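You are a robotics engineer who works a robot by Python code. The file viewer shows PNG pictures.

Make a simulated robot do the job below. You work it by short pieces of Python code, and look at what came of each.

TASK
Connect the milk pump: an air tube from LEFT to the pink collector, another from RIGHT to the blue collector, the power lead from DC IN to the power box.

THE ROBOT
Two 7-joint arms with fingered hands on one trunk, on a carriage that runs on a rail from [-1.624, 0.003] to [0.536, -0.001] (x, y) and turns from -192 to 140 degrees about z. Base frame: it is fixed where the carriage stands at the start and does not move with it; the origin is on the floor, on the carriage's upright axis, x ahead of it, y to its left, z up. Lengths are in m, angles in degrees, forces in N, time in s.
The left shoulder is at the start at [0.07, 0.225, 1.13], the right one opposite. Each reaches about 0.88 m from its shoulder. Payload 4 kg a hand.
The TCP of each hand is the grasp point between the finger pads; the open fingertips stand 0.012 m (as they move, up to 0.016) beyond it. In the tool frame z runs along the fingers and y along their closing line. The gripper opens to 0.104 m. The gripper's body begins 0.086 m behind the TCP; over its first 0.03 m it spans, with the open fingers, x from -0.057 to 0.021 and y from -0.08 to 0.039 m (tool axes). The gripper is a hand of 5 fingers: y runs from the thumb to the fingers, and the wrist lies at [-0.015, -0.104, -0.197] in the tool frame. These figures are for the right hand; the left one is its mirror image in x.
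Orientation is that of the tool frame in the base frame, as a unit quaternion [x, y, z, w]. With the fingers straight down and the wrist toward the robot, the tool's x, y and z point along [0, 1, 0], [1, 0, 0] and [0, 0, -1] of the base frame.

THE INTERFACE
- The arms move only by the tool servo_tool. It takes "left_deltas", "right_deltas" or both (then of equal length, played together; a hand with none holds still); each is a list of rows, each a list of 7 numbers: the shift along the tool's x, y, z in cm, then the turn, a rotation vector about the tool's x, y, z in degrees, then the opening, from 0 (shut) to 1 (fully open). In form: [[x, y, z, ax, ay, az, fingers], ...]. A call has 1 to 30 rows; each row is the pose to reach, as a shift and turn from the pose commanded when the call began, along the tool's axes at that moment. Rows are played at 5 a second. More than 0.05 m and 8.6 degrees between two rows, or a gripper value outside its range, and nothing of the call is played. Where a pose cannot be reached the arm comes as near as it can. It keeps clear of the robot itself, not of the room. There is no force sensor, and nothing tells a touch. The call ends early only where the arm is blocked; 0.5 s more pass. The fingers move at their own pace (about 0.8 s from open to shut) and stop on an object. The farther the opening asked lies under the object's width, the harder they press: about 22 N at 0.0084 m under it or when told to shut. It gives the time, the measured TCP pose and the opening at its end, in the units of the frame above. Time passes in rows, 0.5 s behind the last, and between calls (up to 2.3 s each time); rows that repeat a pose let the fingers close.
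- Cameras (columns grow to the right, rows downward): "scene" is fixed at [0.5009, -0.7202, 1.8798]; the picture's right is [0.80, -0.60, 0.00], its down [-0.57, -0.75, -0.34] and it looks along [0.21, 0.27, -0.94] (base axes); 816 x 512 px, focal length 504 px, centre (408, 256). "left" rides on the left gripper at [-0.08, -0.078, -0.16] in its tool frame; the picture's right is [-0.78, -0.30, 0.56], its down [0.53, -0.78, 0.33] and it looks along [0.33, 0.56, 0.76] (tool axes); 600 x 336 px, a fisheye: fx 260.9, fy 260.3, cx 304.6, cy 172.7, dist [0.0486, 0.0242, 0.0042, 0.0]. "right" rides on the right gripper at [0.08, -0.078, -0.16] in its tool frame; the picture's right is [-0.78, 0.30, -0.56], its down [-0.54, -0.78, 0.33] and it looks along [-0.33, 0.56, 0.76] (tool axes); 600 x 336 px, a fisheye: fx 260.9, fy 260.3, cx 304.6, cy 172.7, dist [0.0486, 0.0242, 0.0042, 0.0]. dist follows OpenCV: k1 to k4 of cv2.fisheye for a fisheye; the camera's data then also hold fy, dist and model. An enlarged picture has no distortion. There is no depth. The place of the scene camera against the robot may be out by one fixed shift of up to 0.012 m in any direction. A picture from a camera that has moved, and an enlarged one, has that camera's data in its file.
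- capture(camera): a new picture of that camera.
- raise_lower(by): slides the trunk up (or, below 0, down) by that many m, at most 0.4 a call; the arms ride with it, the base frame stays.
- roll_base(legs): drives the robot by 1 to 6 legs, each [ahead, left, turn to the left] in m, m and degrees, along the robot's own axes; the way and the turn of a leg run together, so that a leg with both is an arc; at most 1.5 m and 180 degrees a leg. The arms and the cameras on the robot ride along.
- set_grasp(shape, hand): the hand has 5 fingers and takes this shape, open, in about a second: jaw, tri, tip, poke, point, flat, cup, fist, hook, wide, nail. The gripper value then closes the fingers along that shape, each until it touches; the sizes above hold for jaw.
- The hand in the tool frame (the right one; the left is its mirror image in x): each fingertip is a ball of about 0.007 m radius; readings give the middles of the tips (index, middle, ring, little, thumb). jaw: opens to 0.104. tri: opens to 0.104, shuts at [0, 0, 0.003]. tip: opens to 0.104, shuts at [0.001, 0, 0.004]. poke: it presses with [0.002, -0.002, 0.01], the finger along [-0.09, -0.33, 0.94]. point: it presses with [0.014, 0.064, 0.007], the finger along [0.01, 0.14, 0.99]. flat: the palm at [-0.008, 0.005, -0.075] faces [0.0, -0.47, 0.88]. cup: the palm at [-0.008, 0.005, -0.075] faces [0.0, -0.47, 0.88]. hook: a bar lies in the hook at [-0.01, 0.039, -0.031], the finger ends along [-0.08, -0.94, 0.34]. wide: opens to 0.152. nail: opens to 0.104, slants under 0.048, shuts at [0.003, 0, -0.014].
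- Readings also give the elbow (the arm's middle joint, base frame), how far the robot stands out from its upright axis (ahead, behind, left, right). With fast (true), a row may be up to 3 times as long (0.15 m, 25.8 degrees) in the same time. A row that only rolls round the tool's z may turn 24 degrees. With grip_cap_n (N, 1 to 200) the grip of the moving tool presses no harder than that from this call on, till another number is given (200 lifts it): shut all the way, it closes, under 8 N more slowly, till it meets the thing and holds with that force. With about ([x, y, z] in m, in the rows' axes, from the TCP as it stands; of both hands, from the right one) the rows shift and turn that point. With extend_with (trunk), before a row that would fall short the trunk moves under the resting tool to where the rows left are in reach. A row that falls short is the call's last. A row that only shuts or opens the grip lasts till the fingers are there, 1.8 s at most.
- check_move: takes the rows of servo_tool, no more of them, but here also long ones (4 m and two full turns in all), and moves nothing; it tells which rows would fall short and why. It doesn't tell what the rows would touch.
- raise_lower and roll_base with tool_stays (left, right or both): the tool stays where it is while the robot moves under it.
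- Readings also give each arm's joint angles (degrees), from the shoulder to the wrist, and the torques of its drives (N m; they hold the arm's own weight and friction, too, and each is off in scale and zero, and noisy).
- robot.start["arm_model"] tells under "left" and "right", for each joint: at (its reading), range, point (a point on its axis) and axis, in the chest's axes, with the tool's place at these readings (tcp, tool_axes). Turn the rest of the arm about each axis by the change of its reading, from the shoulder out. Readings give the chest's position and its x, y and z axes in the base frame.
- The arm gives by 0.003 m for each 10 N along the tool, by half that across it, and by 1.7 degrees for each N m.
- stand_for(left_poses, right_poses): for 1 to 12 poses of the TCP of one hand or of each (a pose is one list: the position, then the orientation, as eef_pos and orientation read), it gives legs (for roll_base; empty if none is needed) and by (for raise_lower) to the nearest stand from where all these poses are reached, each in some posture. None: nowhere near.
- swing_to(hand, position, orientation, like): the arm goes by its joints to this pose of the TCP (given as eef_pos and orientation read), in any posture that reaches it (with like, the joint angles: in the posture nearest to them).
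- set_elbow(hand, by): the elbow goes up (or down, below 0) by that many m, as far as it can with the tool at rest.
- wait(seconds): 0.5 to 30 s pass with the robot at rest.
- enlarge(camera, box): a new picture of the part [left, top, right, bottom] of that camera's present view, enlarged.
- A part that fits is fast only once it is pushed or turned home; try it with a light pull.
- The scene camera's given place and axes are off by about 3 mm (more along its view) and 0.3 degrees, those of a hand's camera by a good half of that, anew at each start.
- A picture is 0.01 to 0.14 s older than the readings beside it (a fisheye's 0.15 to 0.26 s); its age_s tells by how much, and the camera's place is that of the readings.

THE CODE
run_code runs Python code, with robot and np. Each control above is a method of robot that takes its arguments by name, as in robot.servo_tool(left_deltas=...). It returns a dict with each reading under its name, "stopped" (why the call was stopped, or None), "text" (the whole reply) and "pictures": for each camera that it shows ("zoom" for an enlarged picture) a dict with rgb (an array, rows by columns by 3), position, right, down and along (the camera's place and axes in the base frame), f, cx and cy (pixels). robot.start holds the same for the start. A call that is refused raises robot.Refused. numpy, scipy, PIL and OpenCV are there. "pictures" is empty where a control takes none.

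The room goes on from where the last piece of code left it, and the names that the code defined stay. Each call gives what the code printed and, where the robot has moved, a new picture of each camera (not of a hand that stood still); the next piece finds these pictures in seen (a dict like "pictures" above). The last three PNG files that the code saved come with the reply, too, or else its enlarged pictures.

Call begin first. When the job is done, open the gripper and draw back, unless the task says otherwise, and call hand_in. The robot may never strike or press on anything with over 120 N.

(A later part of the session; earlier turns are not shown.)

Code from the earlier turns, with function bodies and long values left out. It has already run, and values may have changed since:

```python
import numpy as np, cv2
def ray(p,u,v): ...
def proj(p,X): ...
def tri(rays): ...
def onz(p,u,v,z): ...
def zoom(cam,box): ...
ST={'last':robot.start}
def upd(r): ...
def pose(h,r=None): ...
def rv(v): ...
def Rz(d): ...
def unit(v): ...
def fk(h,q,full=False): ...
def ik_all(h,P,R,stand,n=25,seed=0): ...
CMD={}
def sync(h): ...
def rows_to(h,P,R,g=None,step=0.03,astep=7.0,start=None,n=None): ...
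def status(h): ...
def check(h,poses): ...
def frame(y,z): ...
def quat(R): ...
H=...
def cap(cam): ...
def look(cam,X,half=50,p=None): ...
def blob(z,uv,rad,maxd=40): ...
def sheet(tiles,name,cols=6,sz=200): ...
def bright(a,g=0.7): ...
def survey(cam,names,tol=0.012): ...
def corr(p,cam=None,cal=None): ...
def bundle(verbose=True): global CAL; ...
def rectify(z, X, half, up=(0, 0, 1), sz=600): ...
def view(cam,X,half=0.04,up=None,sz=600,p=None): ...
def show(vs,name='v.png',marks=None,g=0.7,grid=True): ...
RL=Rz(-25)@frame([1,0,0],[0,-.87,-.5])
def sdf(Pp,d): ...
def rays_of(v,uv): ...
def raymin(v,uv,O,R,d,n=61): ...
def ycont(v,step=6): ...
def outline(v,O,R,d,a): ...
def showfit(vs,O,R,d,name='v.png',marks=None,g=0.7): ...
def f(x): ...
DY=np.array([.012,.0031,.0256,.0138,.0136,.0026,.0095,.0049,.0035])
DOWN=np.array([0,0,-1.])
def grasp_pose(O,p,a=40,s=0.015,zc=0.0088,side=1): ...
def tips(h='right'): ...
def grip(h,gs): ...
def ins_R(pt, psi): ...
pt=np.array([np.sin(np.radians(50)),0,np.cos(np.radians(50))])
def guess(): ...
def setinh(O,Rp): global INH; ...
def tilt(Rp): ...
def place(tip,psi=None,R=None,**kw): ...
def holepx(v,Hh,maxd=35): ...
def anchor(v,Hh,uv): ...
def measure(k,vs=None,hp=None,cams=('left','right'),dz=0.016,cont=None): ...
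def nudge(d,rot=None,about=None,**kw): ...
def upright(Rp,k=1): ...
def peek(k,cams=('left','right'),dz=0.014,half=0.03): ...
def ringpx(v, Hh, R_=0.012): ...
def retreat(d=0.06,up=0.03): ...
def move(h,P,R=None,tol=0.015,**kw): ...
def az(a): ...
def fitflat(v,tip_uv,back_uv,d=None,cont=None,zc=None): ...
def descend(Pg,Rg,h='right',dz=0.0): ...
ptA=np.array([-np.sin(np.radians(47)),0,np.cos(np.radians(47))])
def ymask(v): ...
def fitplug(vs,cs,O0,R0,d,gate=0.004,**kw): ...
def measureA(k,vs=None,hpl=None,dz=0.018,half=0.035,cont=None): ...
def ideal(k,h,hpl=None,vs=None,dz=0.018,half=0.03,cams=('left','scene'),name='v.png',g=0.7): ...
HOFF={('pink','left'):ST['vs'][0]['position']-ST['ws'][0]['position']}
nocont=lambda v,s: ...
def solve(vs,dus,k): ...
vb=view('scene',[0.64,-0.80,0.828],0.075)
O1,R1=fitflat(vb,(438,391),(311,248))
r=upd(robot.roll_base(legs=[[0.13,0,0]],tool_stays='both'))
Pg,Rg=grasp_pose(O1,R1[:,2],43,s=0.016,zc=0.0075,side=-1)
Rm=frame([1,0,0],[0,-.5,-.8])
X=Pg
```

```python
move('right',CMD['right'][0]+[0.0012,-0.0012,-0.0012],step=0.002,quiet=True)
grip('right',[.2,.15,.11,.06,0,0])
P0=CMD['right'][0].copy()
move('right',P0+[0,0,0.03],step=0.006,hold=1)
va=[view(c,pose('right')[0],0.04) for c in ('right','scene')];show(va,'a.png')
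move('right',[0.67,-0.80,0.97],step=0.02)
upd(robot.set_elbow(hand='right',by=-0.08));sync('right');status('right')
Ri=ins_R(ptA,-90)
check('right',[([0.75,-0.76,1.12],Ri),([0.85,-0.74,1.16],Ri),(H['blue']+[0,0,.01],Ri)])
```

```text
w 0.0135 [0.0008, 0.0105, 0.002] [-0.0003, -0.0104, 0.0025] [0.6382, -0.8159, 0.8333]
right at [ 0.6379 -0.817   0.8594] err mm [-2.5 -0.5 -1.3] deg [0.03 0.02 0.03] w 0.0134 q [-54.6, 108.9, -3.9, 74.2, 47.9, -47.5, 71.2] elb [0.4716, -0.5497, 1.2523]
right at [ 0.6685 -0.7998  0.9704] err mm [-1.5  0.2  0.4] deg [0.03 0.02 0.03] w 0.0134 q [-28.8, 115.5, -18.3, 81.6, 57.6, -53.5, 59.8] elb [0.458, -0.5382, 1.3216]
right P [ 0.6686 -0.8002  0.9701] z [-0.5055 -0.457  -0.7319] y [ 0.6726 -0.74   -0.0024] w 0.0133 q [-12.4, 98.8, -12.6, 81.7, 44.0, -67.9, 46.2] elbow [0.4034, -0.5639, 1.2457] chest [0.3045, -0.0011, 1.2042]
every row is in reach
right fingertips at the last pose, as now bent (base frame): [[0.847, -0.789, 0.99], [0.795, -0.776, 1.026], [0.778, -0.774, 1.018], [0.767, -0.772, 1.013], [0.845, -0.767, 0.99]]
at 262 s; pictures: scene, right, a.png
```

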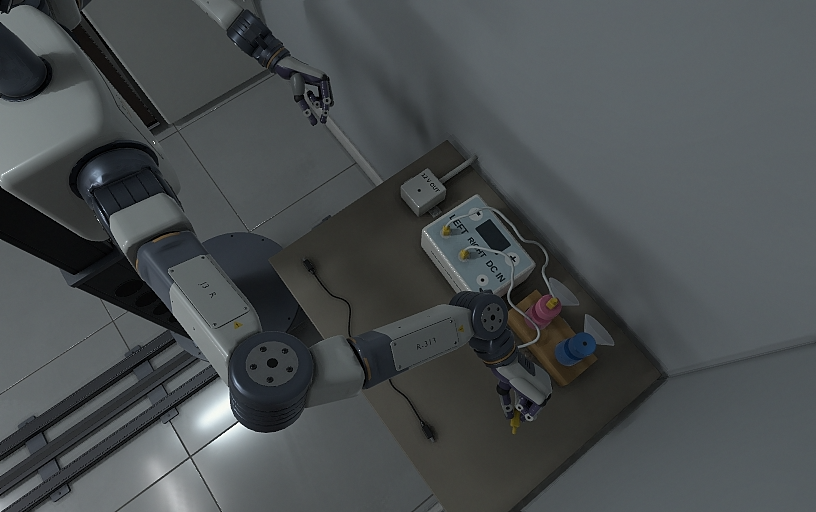

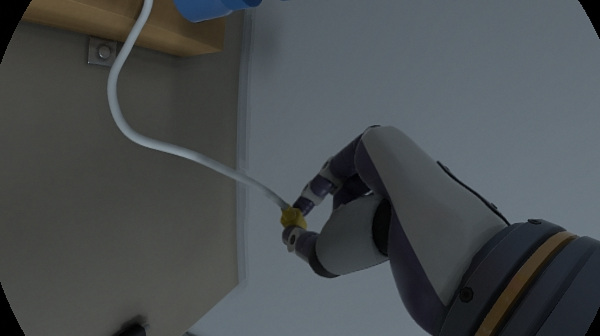

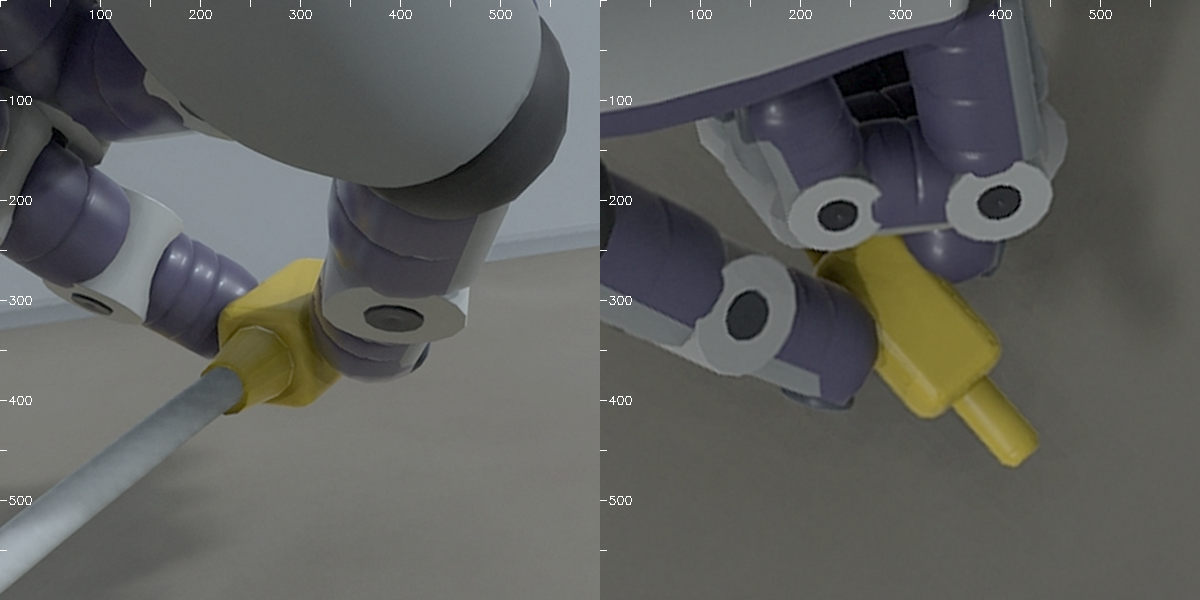

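```python
move('right',[0.75,-0.77,1.12],Ri,step=0.015,astep=5,hold=2)
X=pose('right')[0]
vs=[view('left',X,0.04),view('right',X,0.04),view('scene',X,0.04)]
INH=(np.array([0,0,.0025])+ptA*0.017,frame([0,1,0],ptA))
O0,R0=guess();cs=[ycont(v,4) for v in vs]
O,Rp,q=fitplug(vs,cs,O0,R0,DY);setinh(O,Rp);print(INH,q,'tilt',tilt(Rp))
showfit(vs,O,Rp,DY,'a.png')
show([view('left',[0.8,-0.68,1.02],0.14),view('scene',[0.8,-0.65,0.98],0.2)])
```

```text
right at [ 0.7505 -0.7681  1.1192] err mm [ 0.5  1.9 -0.8] deg [-0.26 -0.13  0.01] w 0.0131 q [39.0, 113.7, -55.2, 91.1, 61.0, -31.4, 119.0] elb [0.3084, -0.5444, 1.3129]
(array([-0.01  , -0.0006,  0.0144]), array([[ 0.6494,  0.1096, -0.7525],
       [-0.0732,  0.994 ,  0.0816],
       [ 0.7569,  0.0021,  0.6535]])) 0.39452054794520547 tilt [-1.9 -4.9]
at 268 s; pictures: scene, right, a.png, v.png
```

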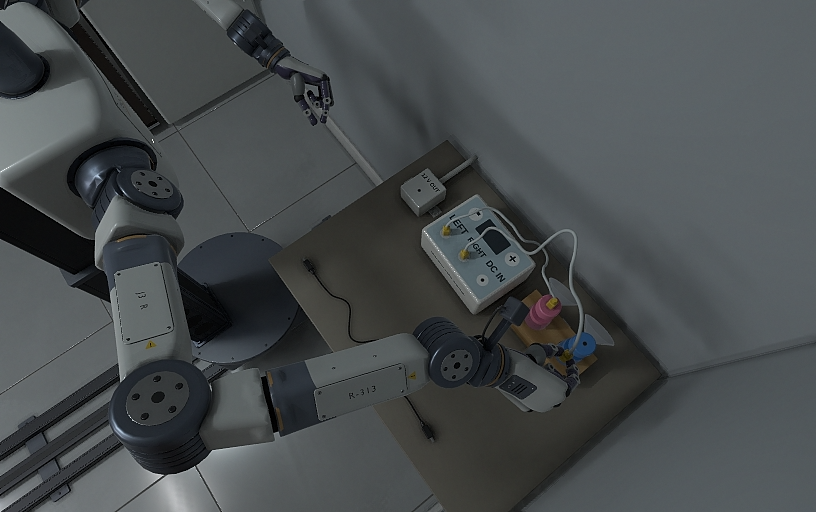

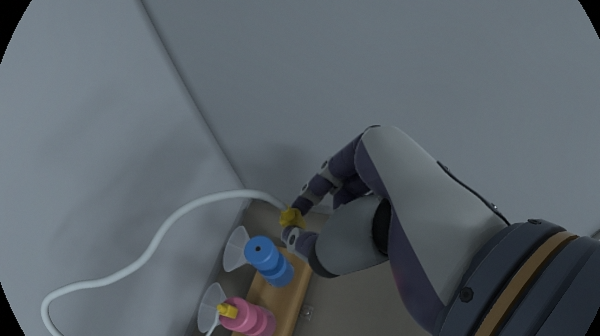

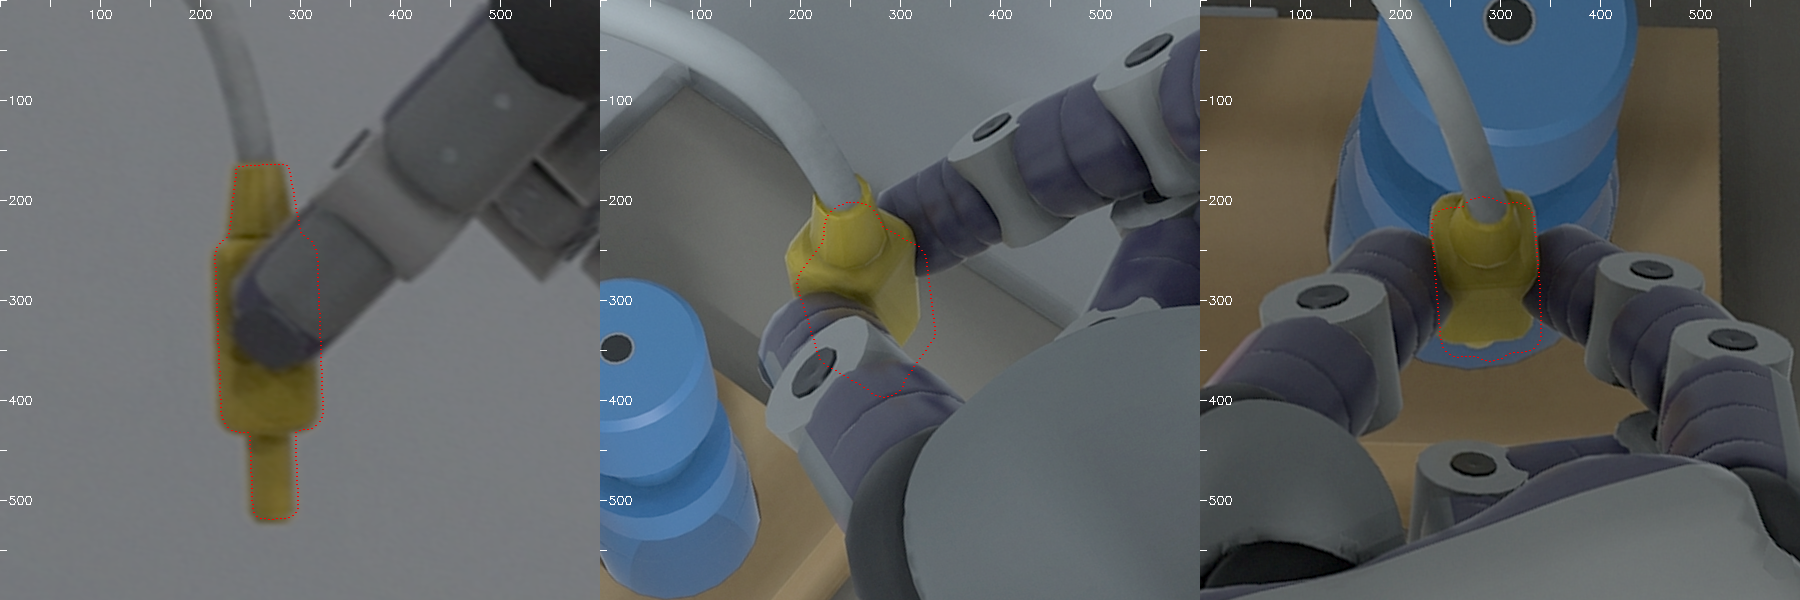

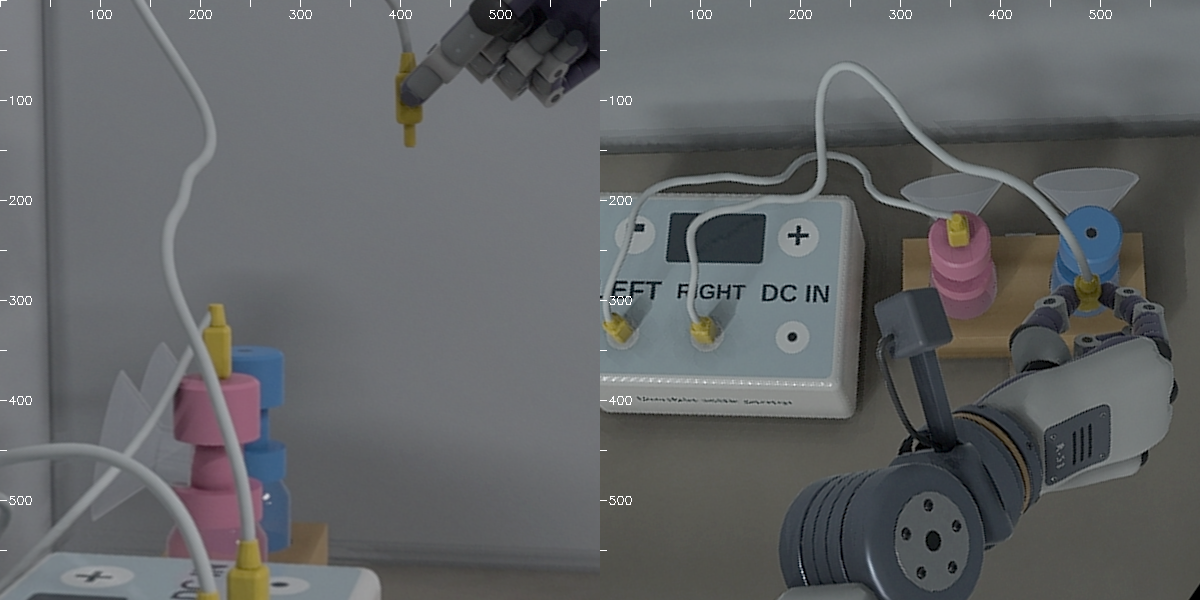

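```python
Rp2=frame(Rp[:,1],[np.sin(np.radians(-1.5)),np.sin(np.radians(-3.3)),-1]);setinh(O,Rp2)
place(H['blue']+[-0.01,0,.07],-90,step=0.012)
place(H['blue']+[0,0,.012],step=0.008,hold=2)
ideal('blue',0.012,dz=0.025,half=0.04)
show([view('left',[0.84,-0.66,1.04],0.16)],'a.png')
```

```text
right at [ 0.8294 -0.7788  1.08  ] err mm [-0.   1.4 -0.7] deg [-0.02 -0.18 -0.28] w 0.0131 q [37.4, 95.5, -44.2, 76.5, 58.4, -37.5, 111.5] elb [0.3745, -0.5666, 1.2331]
right at [ 0.8404 -0.7786  1.022 ] err mm [ 1.   1.6 -0.7] deg [ 0.03 -0.18 -0.38] w 0.0131 q [34.7, 91.2, -47.4, 73.7, 51.3, -32.5, 118.5] elb [0.3886, -0.5676, 1.2084]
left hole px [288.9 480.2] right [-0.99 -0.16  0.  ]
at 272 s; pictures: scene, right, v.png, a.png
```

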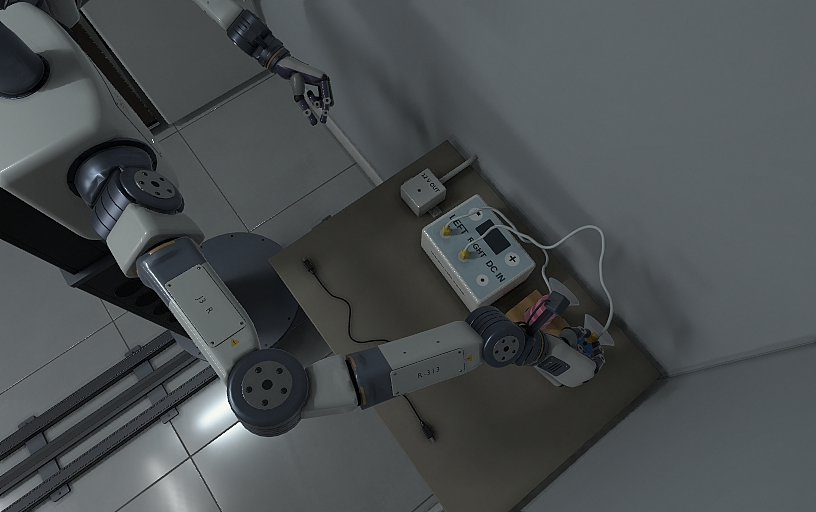

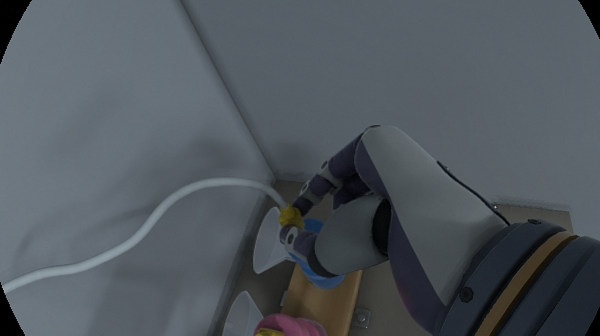

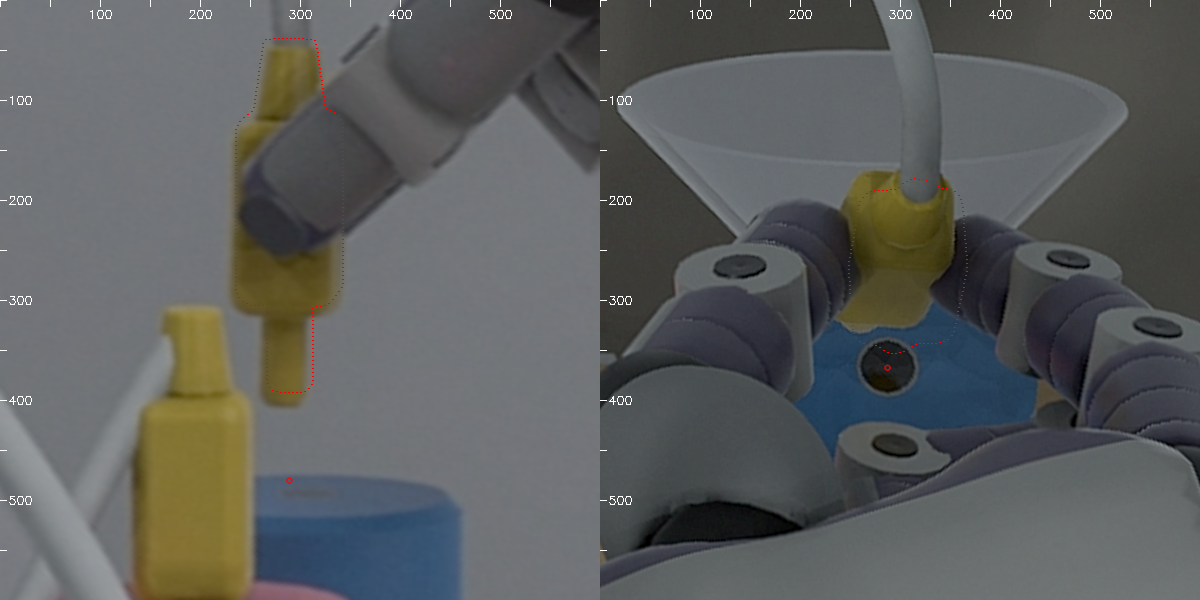

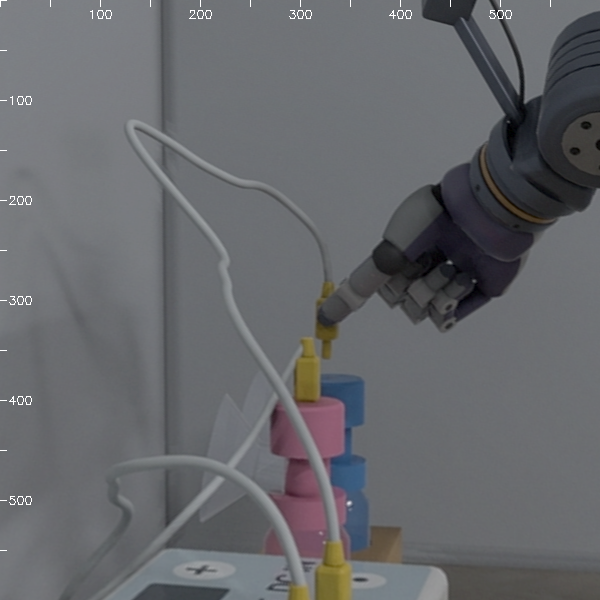

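```python
v=ST['vs'][0];w=anchor(v,H['blue'],np.array([306.,493]));HOFF[('blue','left')]=v['position']-w['position']
d=unit([0.02,0.072,-1])
nudge([-0.0025,-0.0036,-0.005],np.cross(d,DOWN),step=0.002)
ideal('blue',0.007,dz=0.022,half=0.035)
```

```text
right at [ 0.838  -0.78    1.0169] err mm [ 0.5  1.7 -0.9] deg [-0.05  0.06  0.02] w 0.0131 q [34.0, 91.2, -48.1, 74.9, 44.2, -32.7, 122.5] elb [0.3886, -0.5676, 1.2084]
left hole px [316.  494.6] right [-0.99 -0.16  0.  ]
at 274 s; pictures: scene, right, v.png
```

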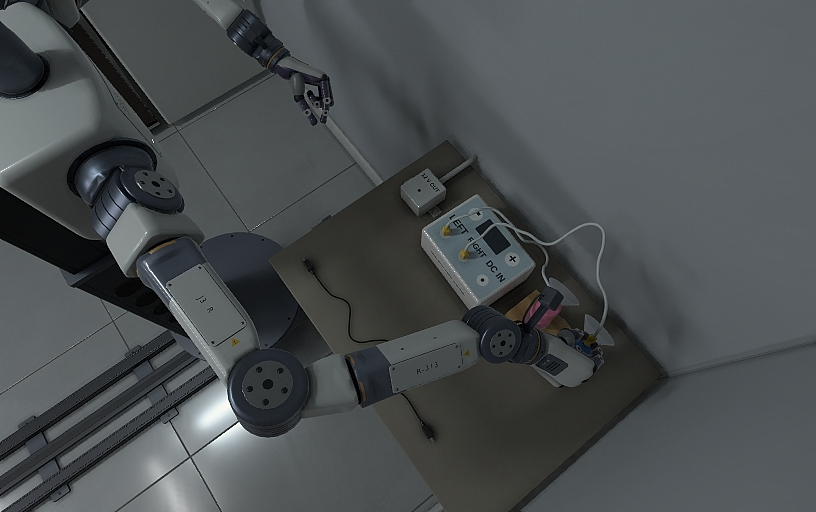

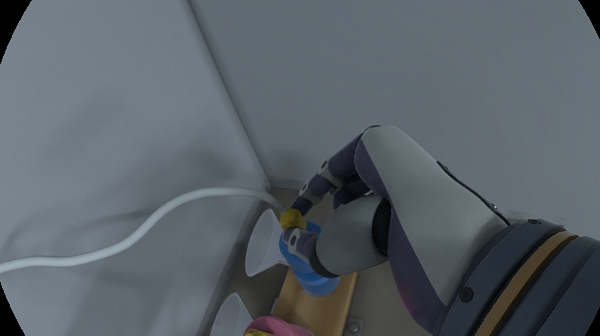

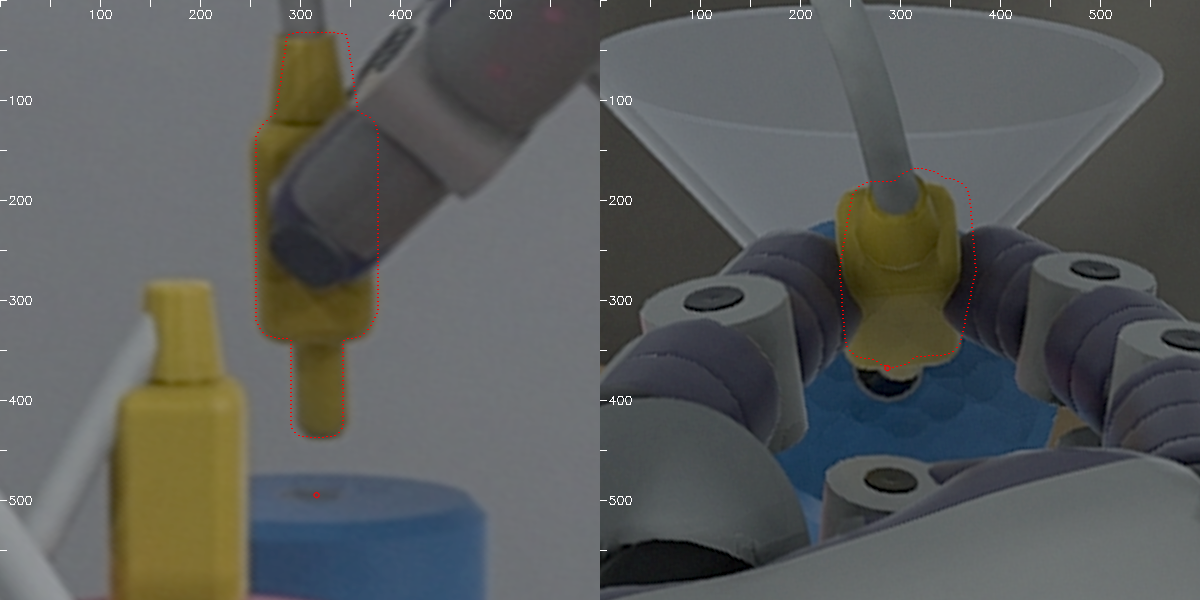

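```python
d=unit([-0.0105,-0.041,-1])
nudge([0.0003,0.0001,-0.003],np.cross(d,DOWN),step=0.002)
ideal('blue',0.0038,dz=0.02,half=0.03)
```

```text
right at [ 0.8391 -0.7816  1.0142] err mm [ 1.6  1.2 -0.6] deg [-0.19 -0.17  0.12] w 0.013 q [33.9, 91.0, -48.1, 73.6, 47.9, -31.3, 120.6] elb [0.3893, -0.5644, 1.2077]
left hole px [316.7 508.2] right [-0.99 -0.16  0.  ]
at 275 s; pictures: scene, right, v.png
```

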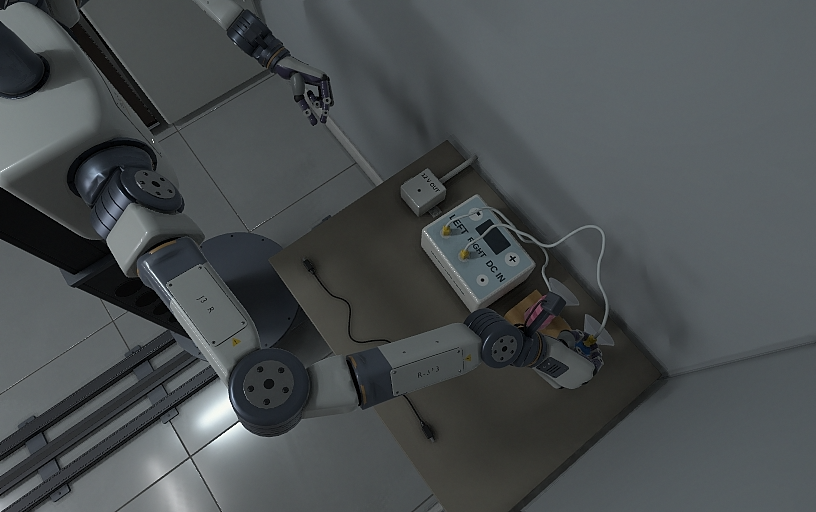

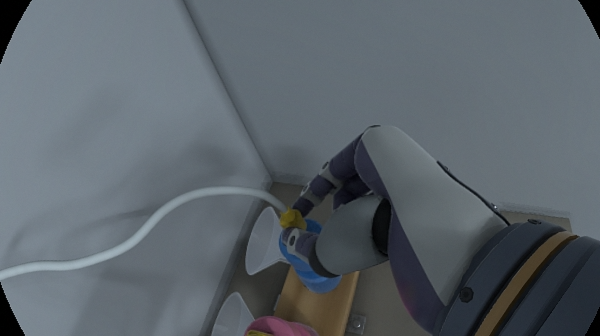

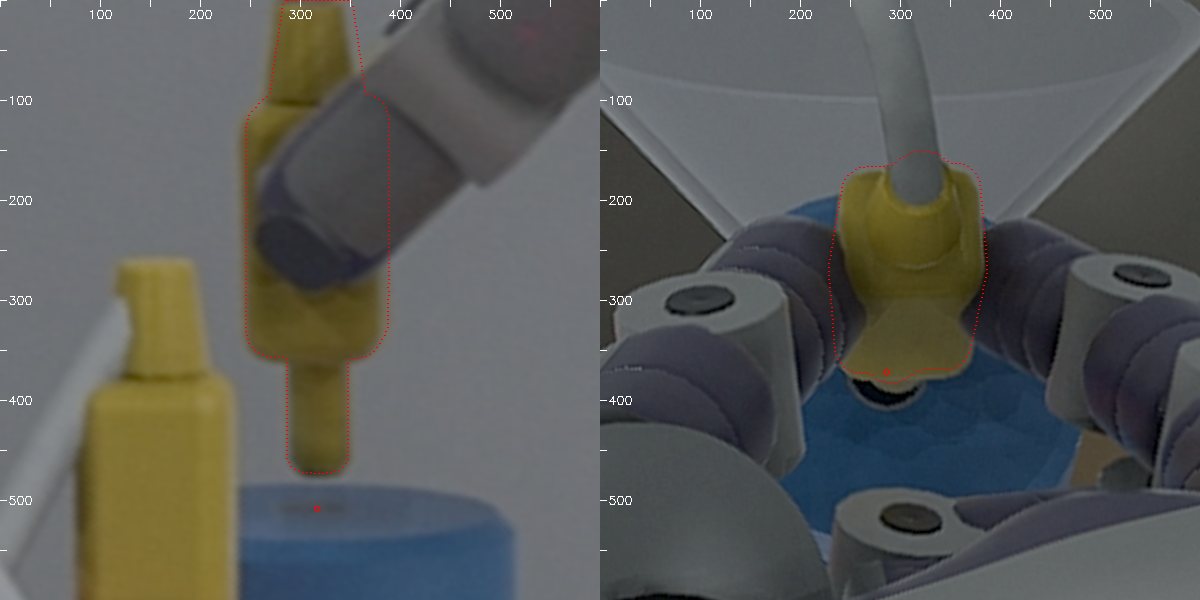

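```python
d=unit([-0.004,-0.012,-1])
nudge([0.0006,0.0007,-0.002],np.cross(d,DOWN),step=0.002)
v0=view('scene',H['blue']+[0,0,.02],0.03)
print(ST['last']['right_joint torques'])
nudge([0,0,-0.007],step=0.0012)
print(ST['last']['right_joint torques'])
ideal('blue',-0.004,{'left':(314,508)},dz=0.02,half=0.03)
```

```text
right at [ 0.8364 -0.781   1.0122] err mm [-1.6  1.5 -0.6] deg [-0.26  0.16  0.15] w 0.013 q [33.9, 90.8, -48.0, 73.2, 49.2, -31.3, 119.5] elb [0.3896, -0.5675, 1.2084]
[8.1, 15.39, 7.43, -0.87, -0.48, 0.58, -0.02]
right at [ 0.8387 -0.7809  1.0076] err mm [0.7 1.6 1.8] deg [-0.21  0.01  0.04] w 0.0132 q [33.5, 90.5, -48.4, 72.9, 48.2, -30.6, 120.7] elb [0.3918, -0.5707, 1.2066]
[5.7, 14.1, 6.05, -0.13, -0.24, 0.32, -0.14]
left hole px [314 508] right [-0.99 -0.16  0.  ]
at 277 s; pictures: scene, right, v.png
```

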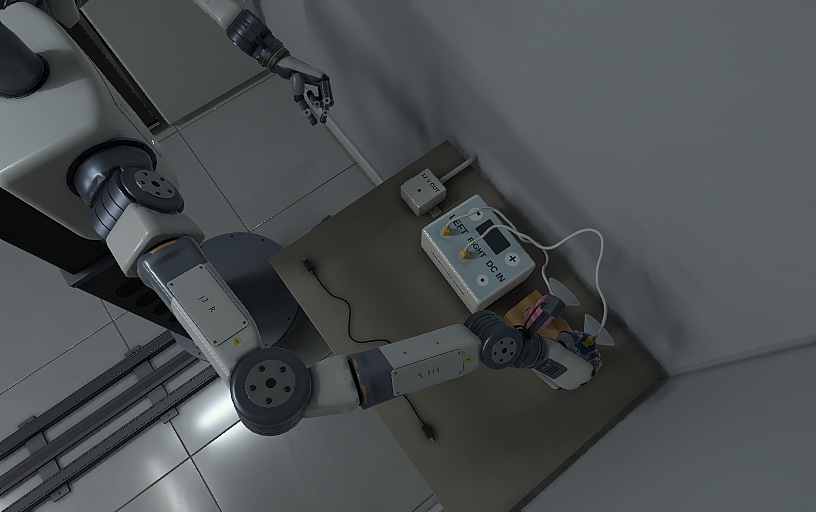

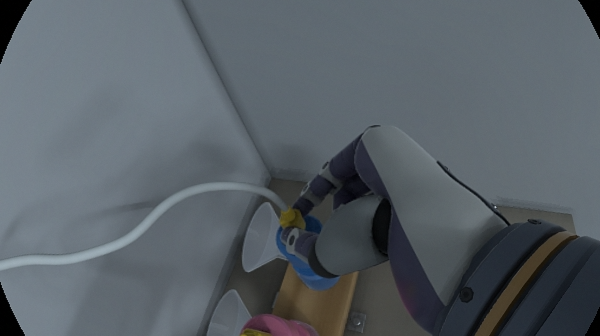

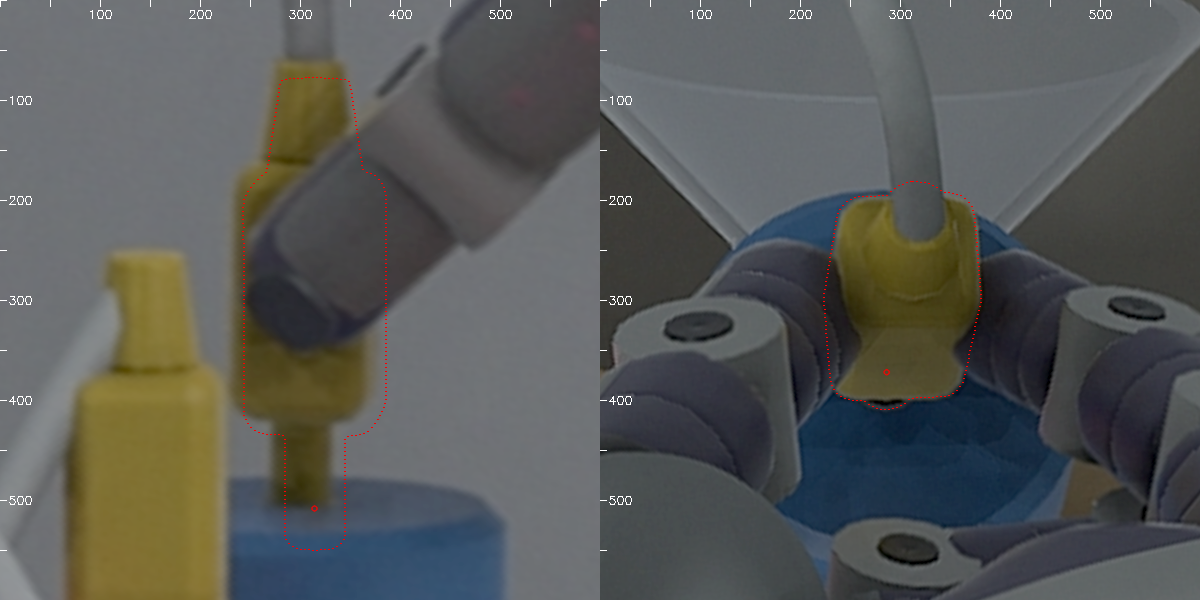

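```python
nudge([0.0009,0.0005,-0.008],step=0.0012)
print(ST['last']['right_joint torques'])
ideal('blue',-0.008,{'left':(302,502)},dz=0.02,half=0.03)
```

```text
right at [ 0.8377 -0.7814  1.0022] err mm [-1.2  0.6  4.4] deg [-0.47 -0.5   0.04] w 0.0133 q [33.0, 90.1, -48.7, 72.6, 46.5, -29.8, 122.6] elb [0.3916, -0.5656, 1.2053]
[3.77, 12.22, 4.09, 0.21, -0.08, -0.03, -0.26]
left hole px [302 502] right [-0.99 -0.16  0.  ]
at 279 s; pictures: scene, right, v.png
```

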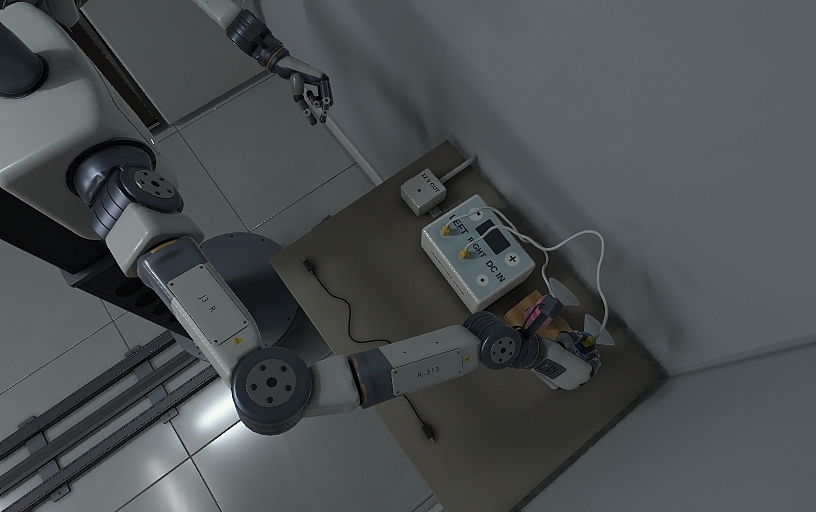

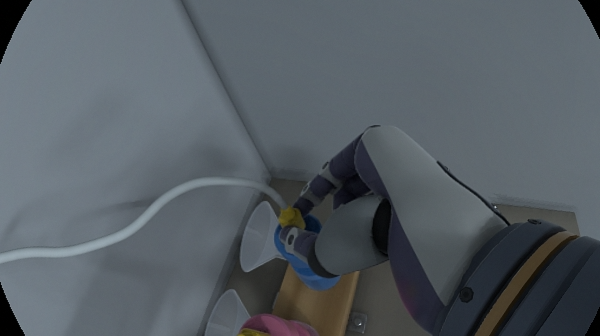

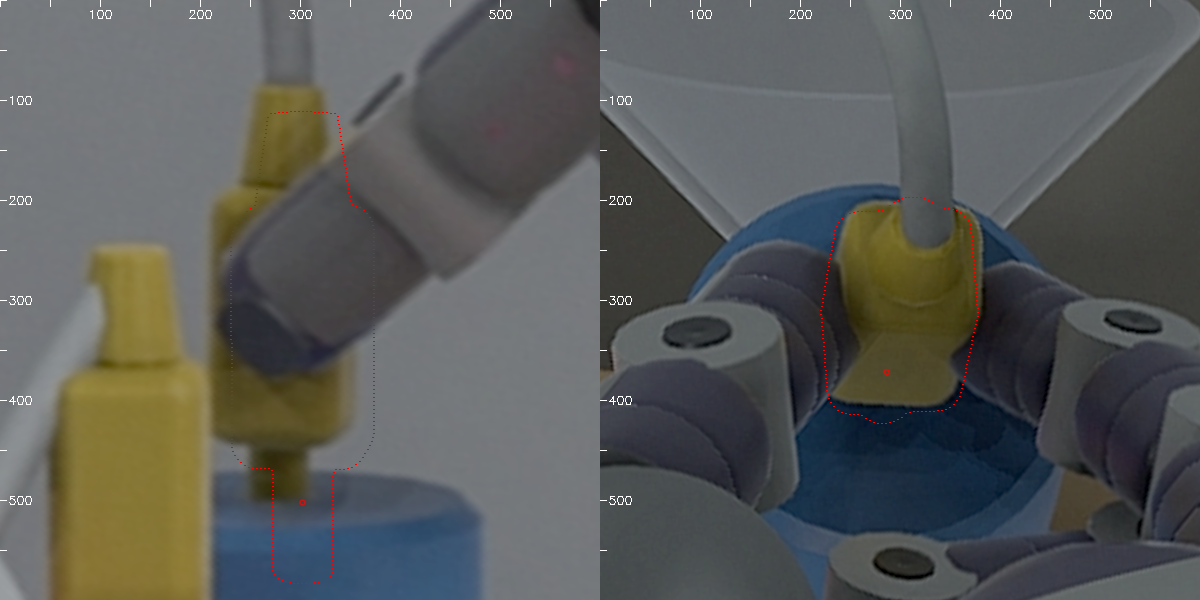

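```python
nudge([0.0008,0.001,0],step=0.001,hold=0,quiet=True)
nudge([0.0005,0.0005,-0.006],step=0.0012)
print(ST['last']['right_joint torques'])
X=H['blue']+[0,0,.02]
v1=view('left',X,0.03)
nudge([0.0004,0.0004,-0.003],step=0.001)
print(ST['last']['right_joint torques'])
show([v1,view('left',X,0.03),view('scene',X,0.03)])
```

```text
right at [ 0.839  -0.7797  0.9979] err mm [-1.2  0.8  6.1] deg [-0.57 -0.45 -0.  ] w 0.0133 q [32.7, 89.6, -48.9, 72.5, 45.2, -29.5, 124.0] elb [0.393, -0.5657, 1.2011]
[3.1, 10.59, 3.57, 0.06, -0.09, -0.14, -0.34]
right at [ 0.8394 -0.7809  0.9976] err mm [-1.2 -0.8  8.8] deg [-0.72 -0.61  0.05] w 0.0133 q [32.7, 89.4, -48.8, 72.4, 44.8, -29.5, 124.3] elb [0.3941, -0.5669, 1.2008]
[2.4, 9.89, 2.6, 0.91, 0.21, -0.41, -0.48]
at 283 s; pictures: scene, right, v.png
```

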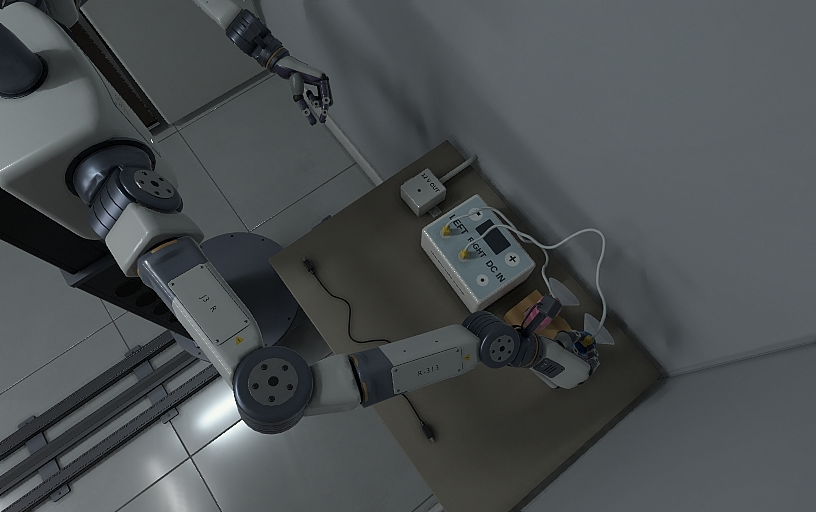

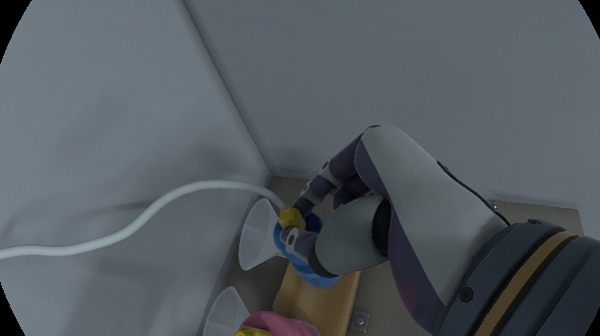

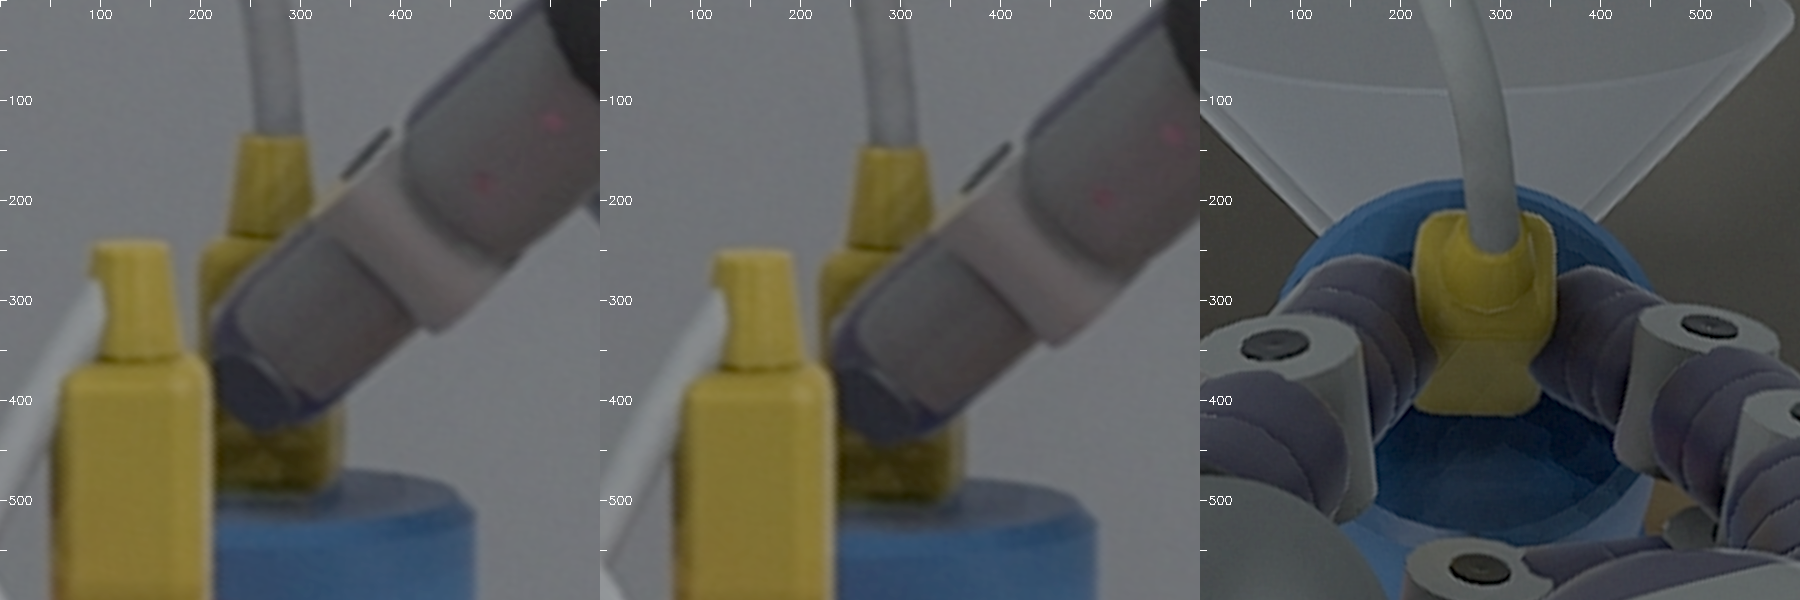

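```python
nudge([-0.0025,-0.0022,0.008],step=0.002,quiet=True)
nudge([0,0,0.002],step=0.001)
print(ST['last']['right_joint torques'])
v1=view('left',X,0.03)
nudge([0.0003,0.0003,-0.004],step=0.002,hold=1,quiet=True)
grip('right',[.08,.14,.2,.28,.36])
retreat(0.08,0.04)
show([v1,view('left',X,0.03),view('scene',X,0.03)],marks=[H['blue']])
show([view('left',[0.84,-0.66,1.02],0.16),view('scene',[0.54,-0.73,0.828],0.06)],'a.png')
```

```text
right at [ 0.8383 -0.7816  0.9992] err mm [0.2 0.7 0.4] deg [-0.26 -0.09  0.14] w 0.013 q [32.8, 90.1, -48.7, 72.7, 46.8, -29.9, 122.4] elb [0.3944, -0.5655, 1.2021]
[6.89, 15.92, 6.64, -0.95, -0.54, 0.37, -0.08]
w 0.0385 [-0.0005, 0.0266, 0.0045] [0.0, -0.0255, 0.0018] [0.8392, -0.782, 0.9945]
at 291 s; pictures: scene, right, v.png, a.png
```

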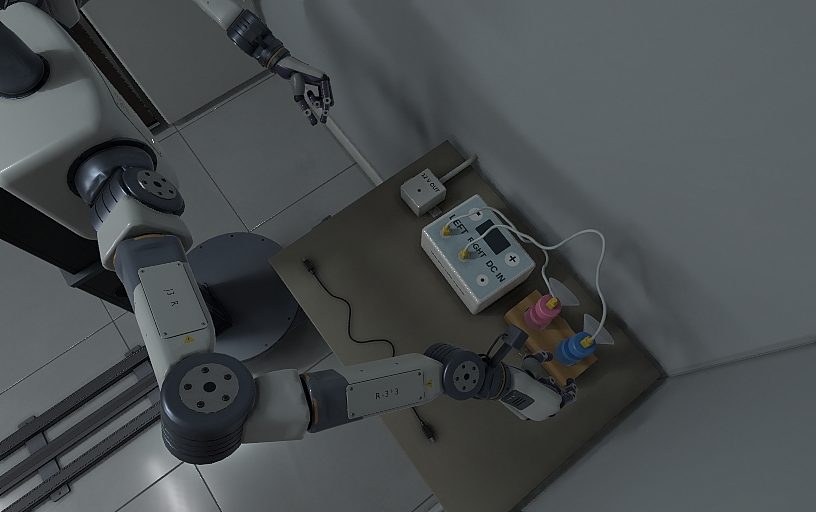

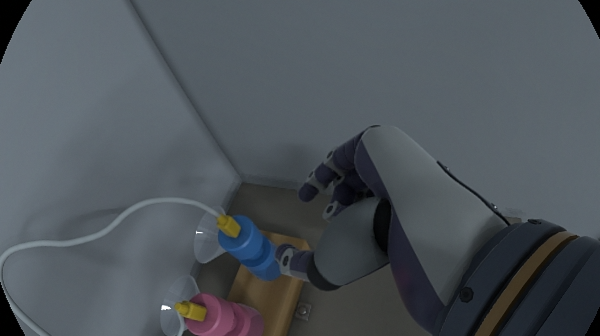

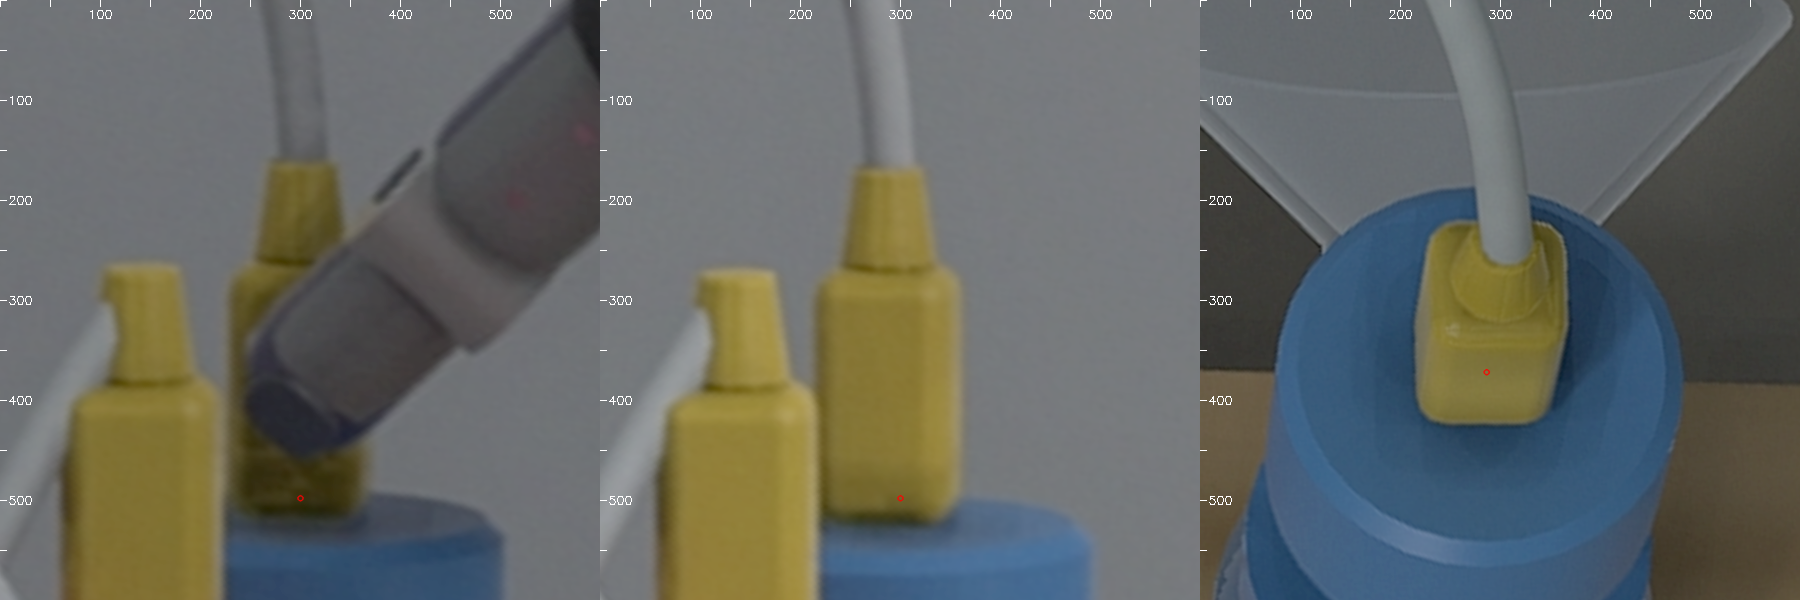

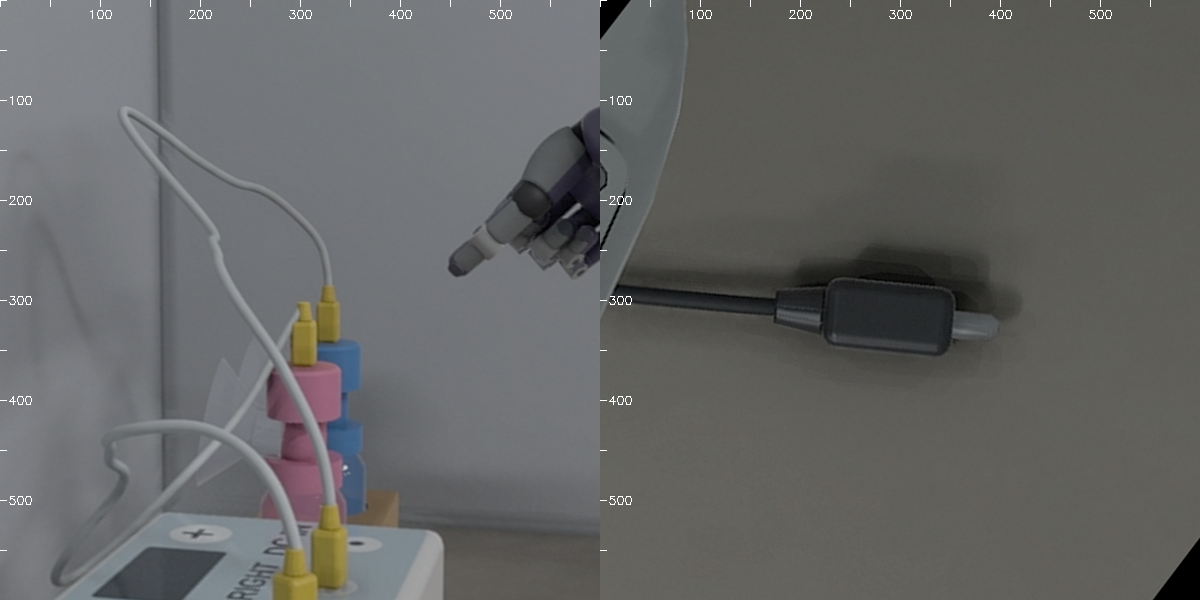

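```python
DK=np.array([.0093,.0027,.0256,.0132,.0132,.0026,.0098,.0045,.003]);DD=DK
vb=view('scene',[0.54,-0.73,0.828],0.06)
Ok,Rk=fitflat(vb,(399,327),(176,305),DK,nocont)
Pg,Rg=grasp_pose(Ok,Rk[:,2],43,s=0.0155,zc=0.0072,side=-1)
move('left',[0.68,-0.08,0.96],Rz(5)@RL,hold=1)
Ri=ins_R(ptA,-63)
check('right',[([0.64,-0.74,1.0],frame([.7,-.7,0],[0.1,-.4,-.9])),(Pg+[0,0,.07],Rg),(Pg,Rg),([0.6,-0.68,0.94],Rg),([0.72,-0.60,0.99],Ri),(H['DC']+[0,0,.01],Ri)])
move('right',[0.64,-0.74,1.0],frame([.7,-.7,0],[0.1,-.4,-.9]),g=0.28)
move('right',Pg+[0,0,.06],Rg,hold=1)
descend(Pg,Rg,dz=0.0005)
X=Pg
show([view('right',X,0.04),view('scene',X,0.04),view('left',X,0.06)],marks=tips(),g=.6)
```

```text
O [ 0.5355 -0.7405  0.8276] az -95.6
left at [ 0.6811 -0.0804  0.9591] err mm [ 1.1 -0.4 -0.9] deg [ 0.21  0.05 -0.19] w 0.005 q [53.2, 42.3, -83.8, 126.8, 29.6, -27.8, 101.2] elb [0.5899, 0.4376, 1.0526]
every row is in reach
right fingertips at the last pose, as now bent (base frame): [[0.81, -0.59, 0.925], [0.757, -0.583, 0.954], [0.741, -0.588, 0.947], [0.729, -0.593, 0.943], [0.785, -0.545, 0.926]]
right at [ 0.6411 -0.7387  0.9989] err mm [ 1.1  1.3 -1.1] deg [-0.05  0.14  0.08] w 0.0259 q [22.1, 122.5, -67.4, 108.7, 10.7, -31.7, 110.8] elb [0.316, -0.5216, 1.3639]
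right at [ 0.5387 -0.7219  0.8901] err mm [ 1.5  1.2 -1. ] deg [-0.21 -0.05  0.15] w 0.0259 q [21.4, 117.4, -88.6, 111.9, -27.4, -36.7, 100.9] elb [0.3195, -0.5362, 1.3327]
right at [ 0.5381 -0.7225  0.8304] err mm [ 1.1  0.7 -1.2] deg [-0.29 -0.03 -0.03] w 0.0315 q [22.3, 108.0, -93.0, 105.5, -30.4, -41.0, 103.3] elb [0.3404, -0.5554, 1.2882]
off [ 0.9  0.6 -0.7]
at 300 s; pictures: scene, right, left, v.png
```

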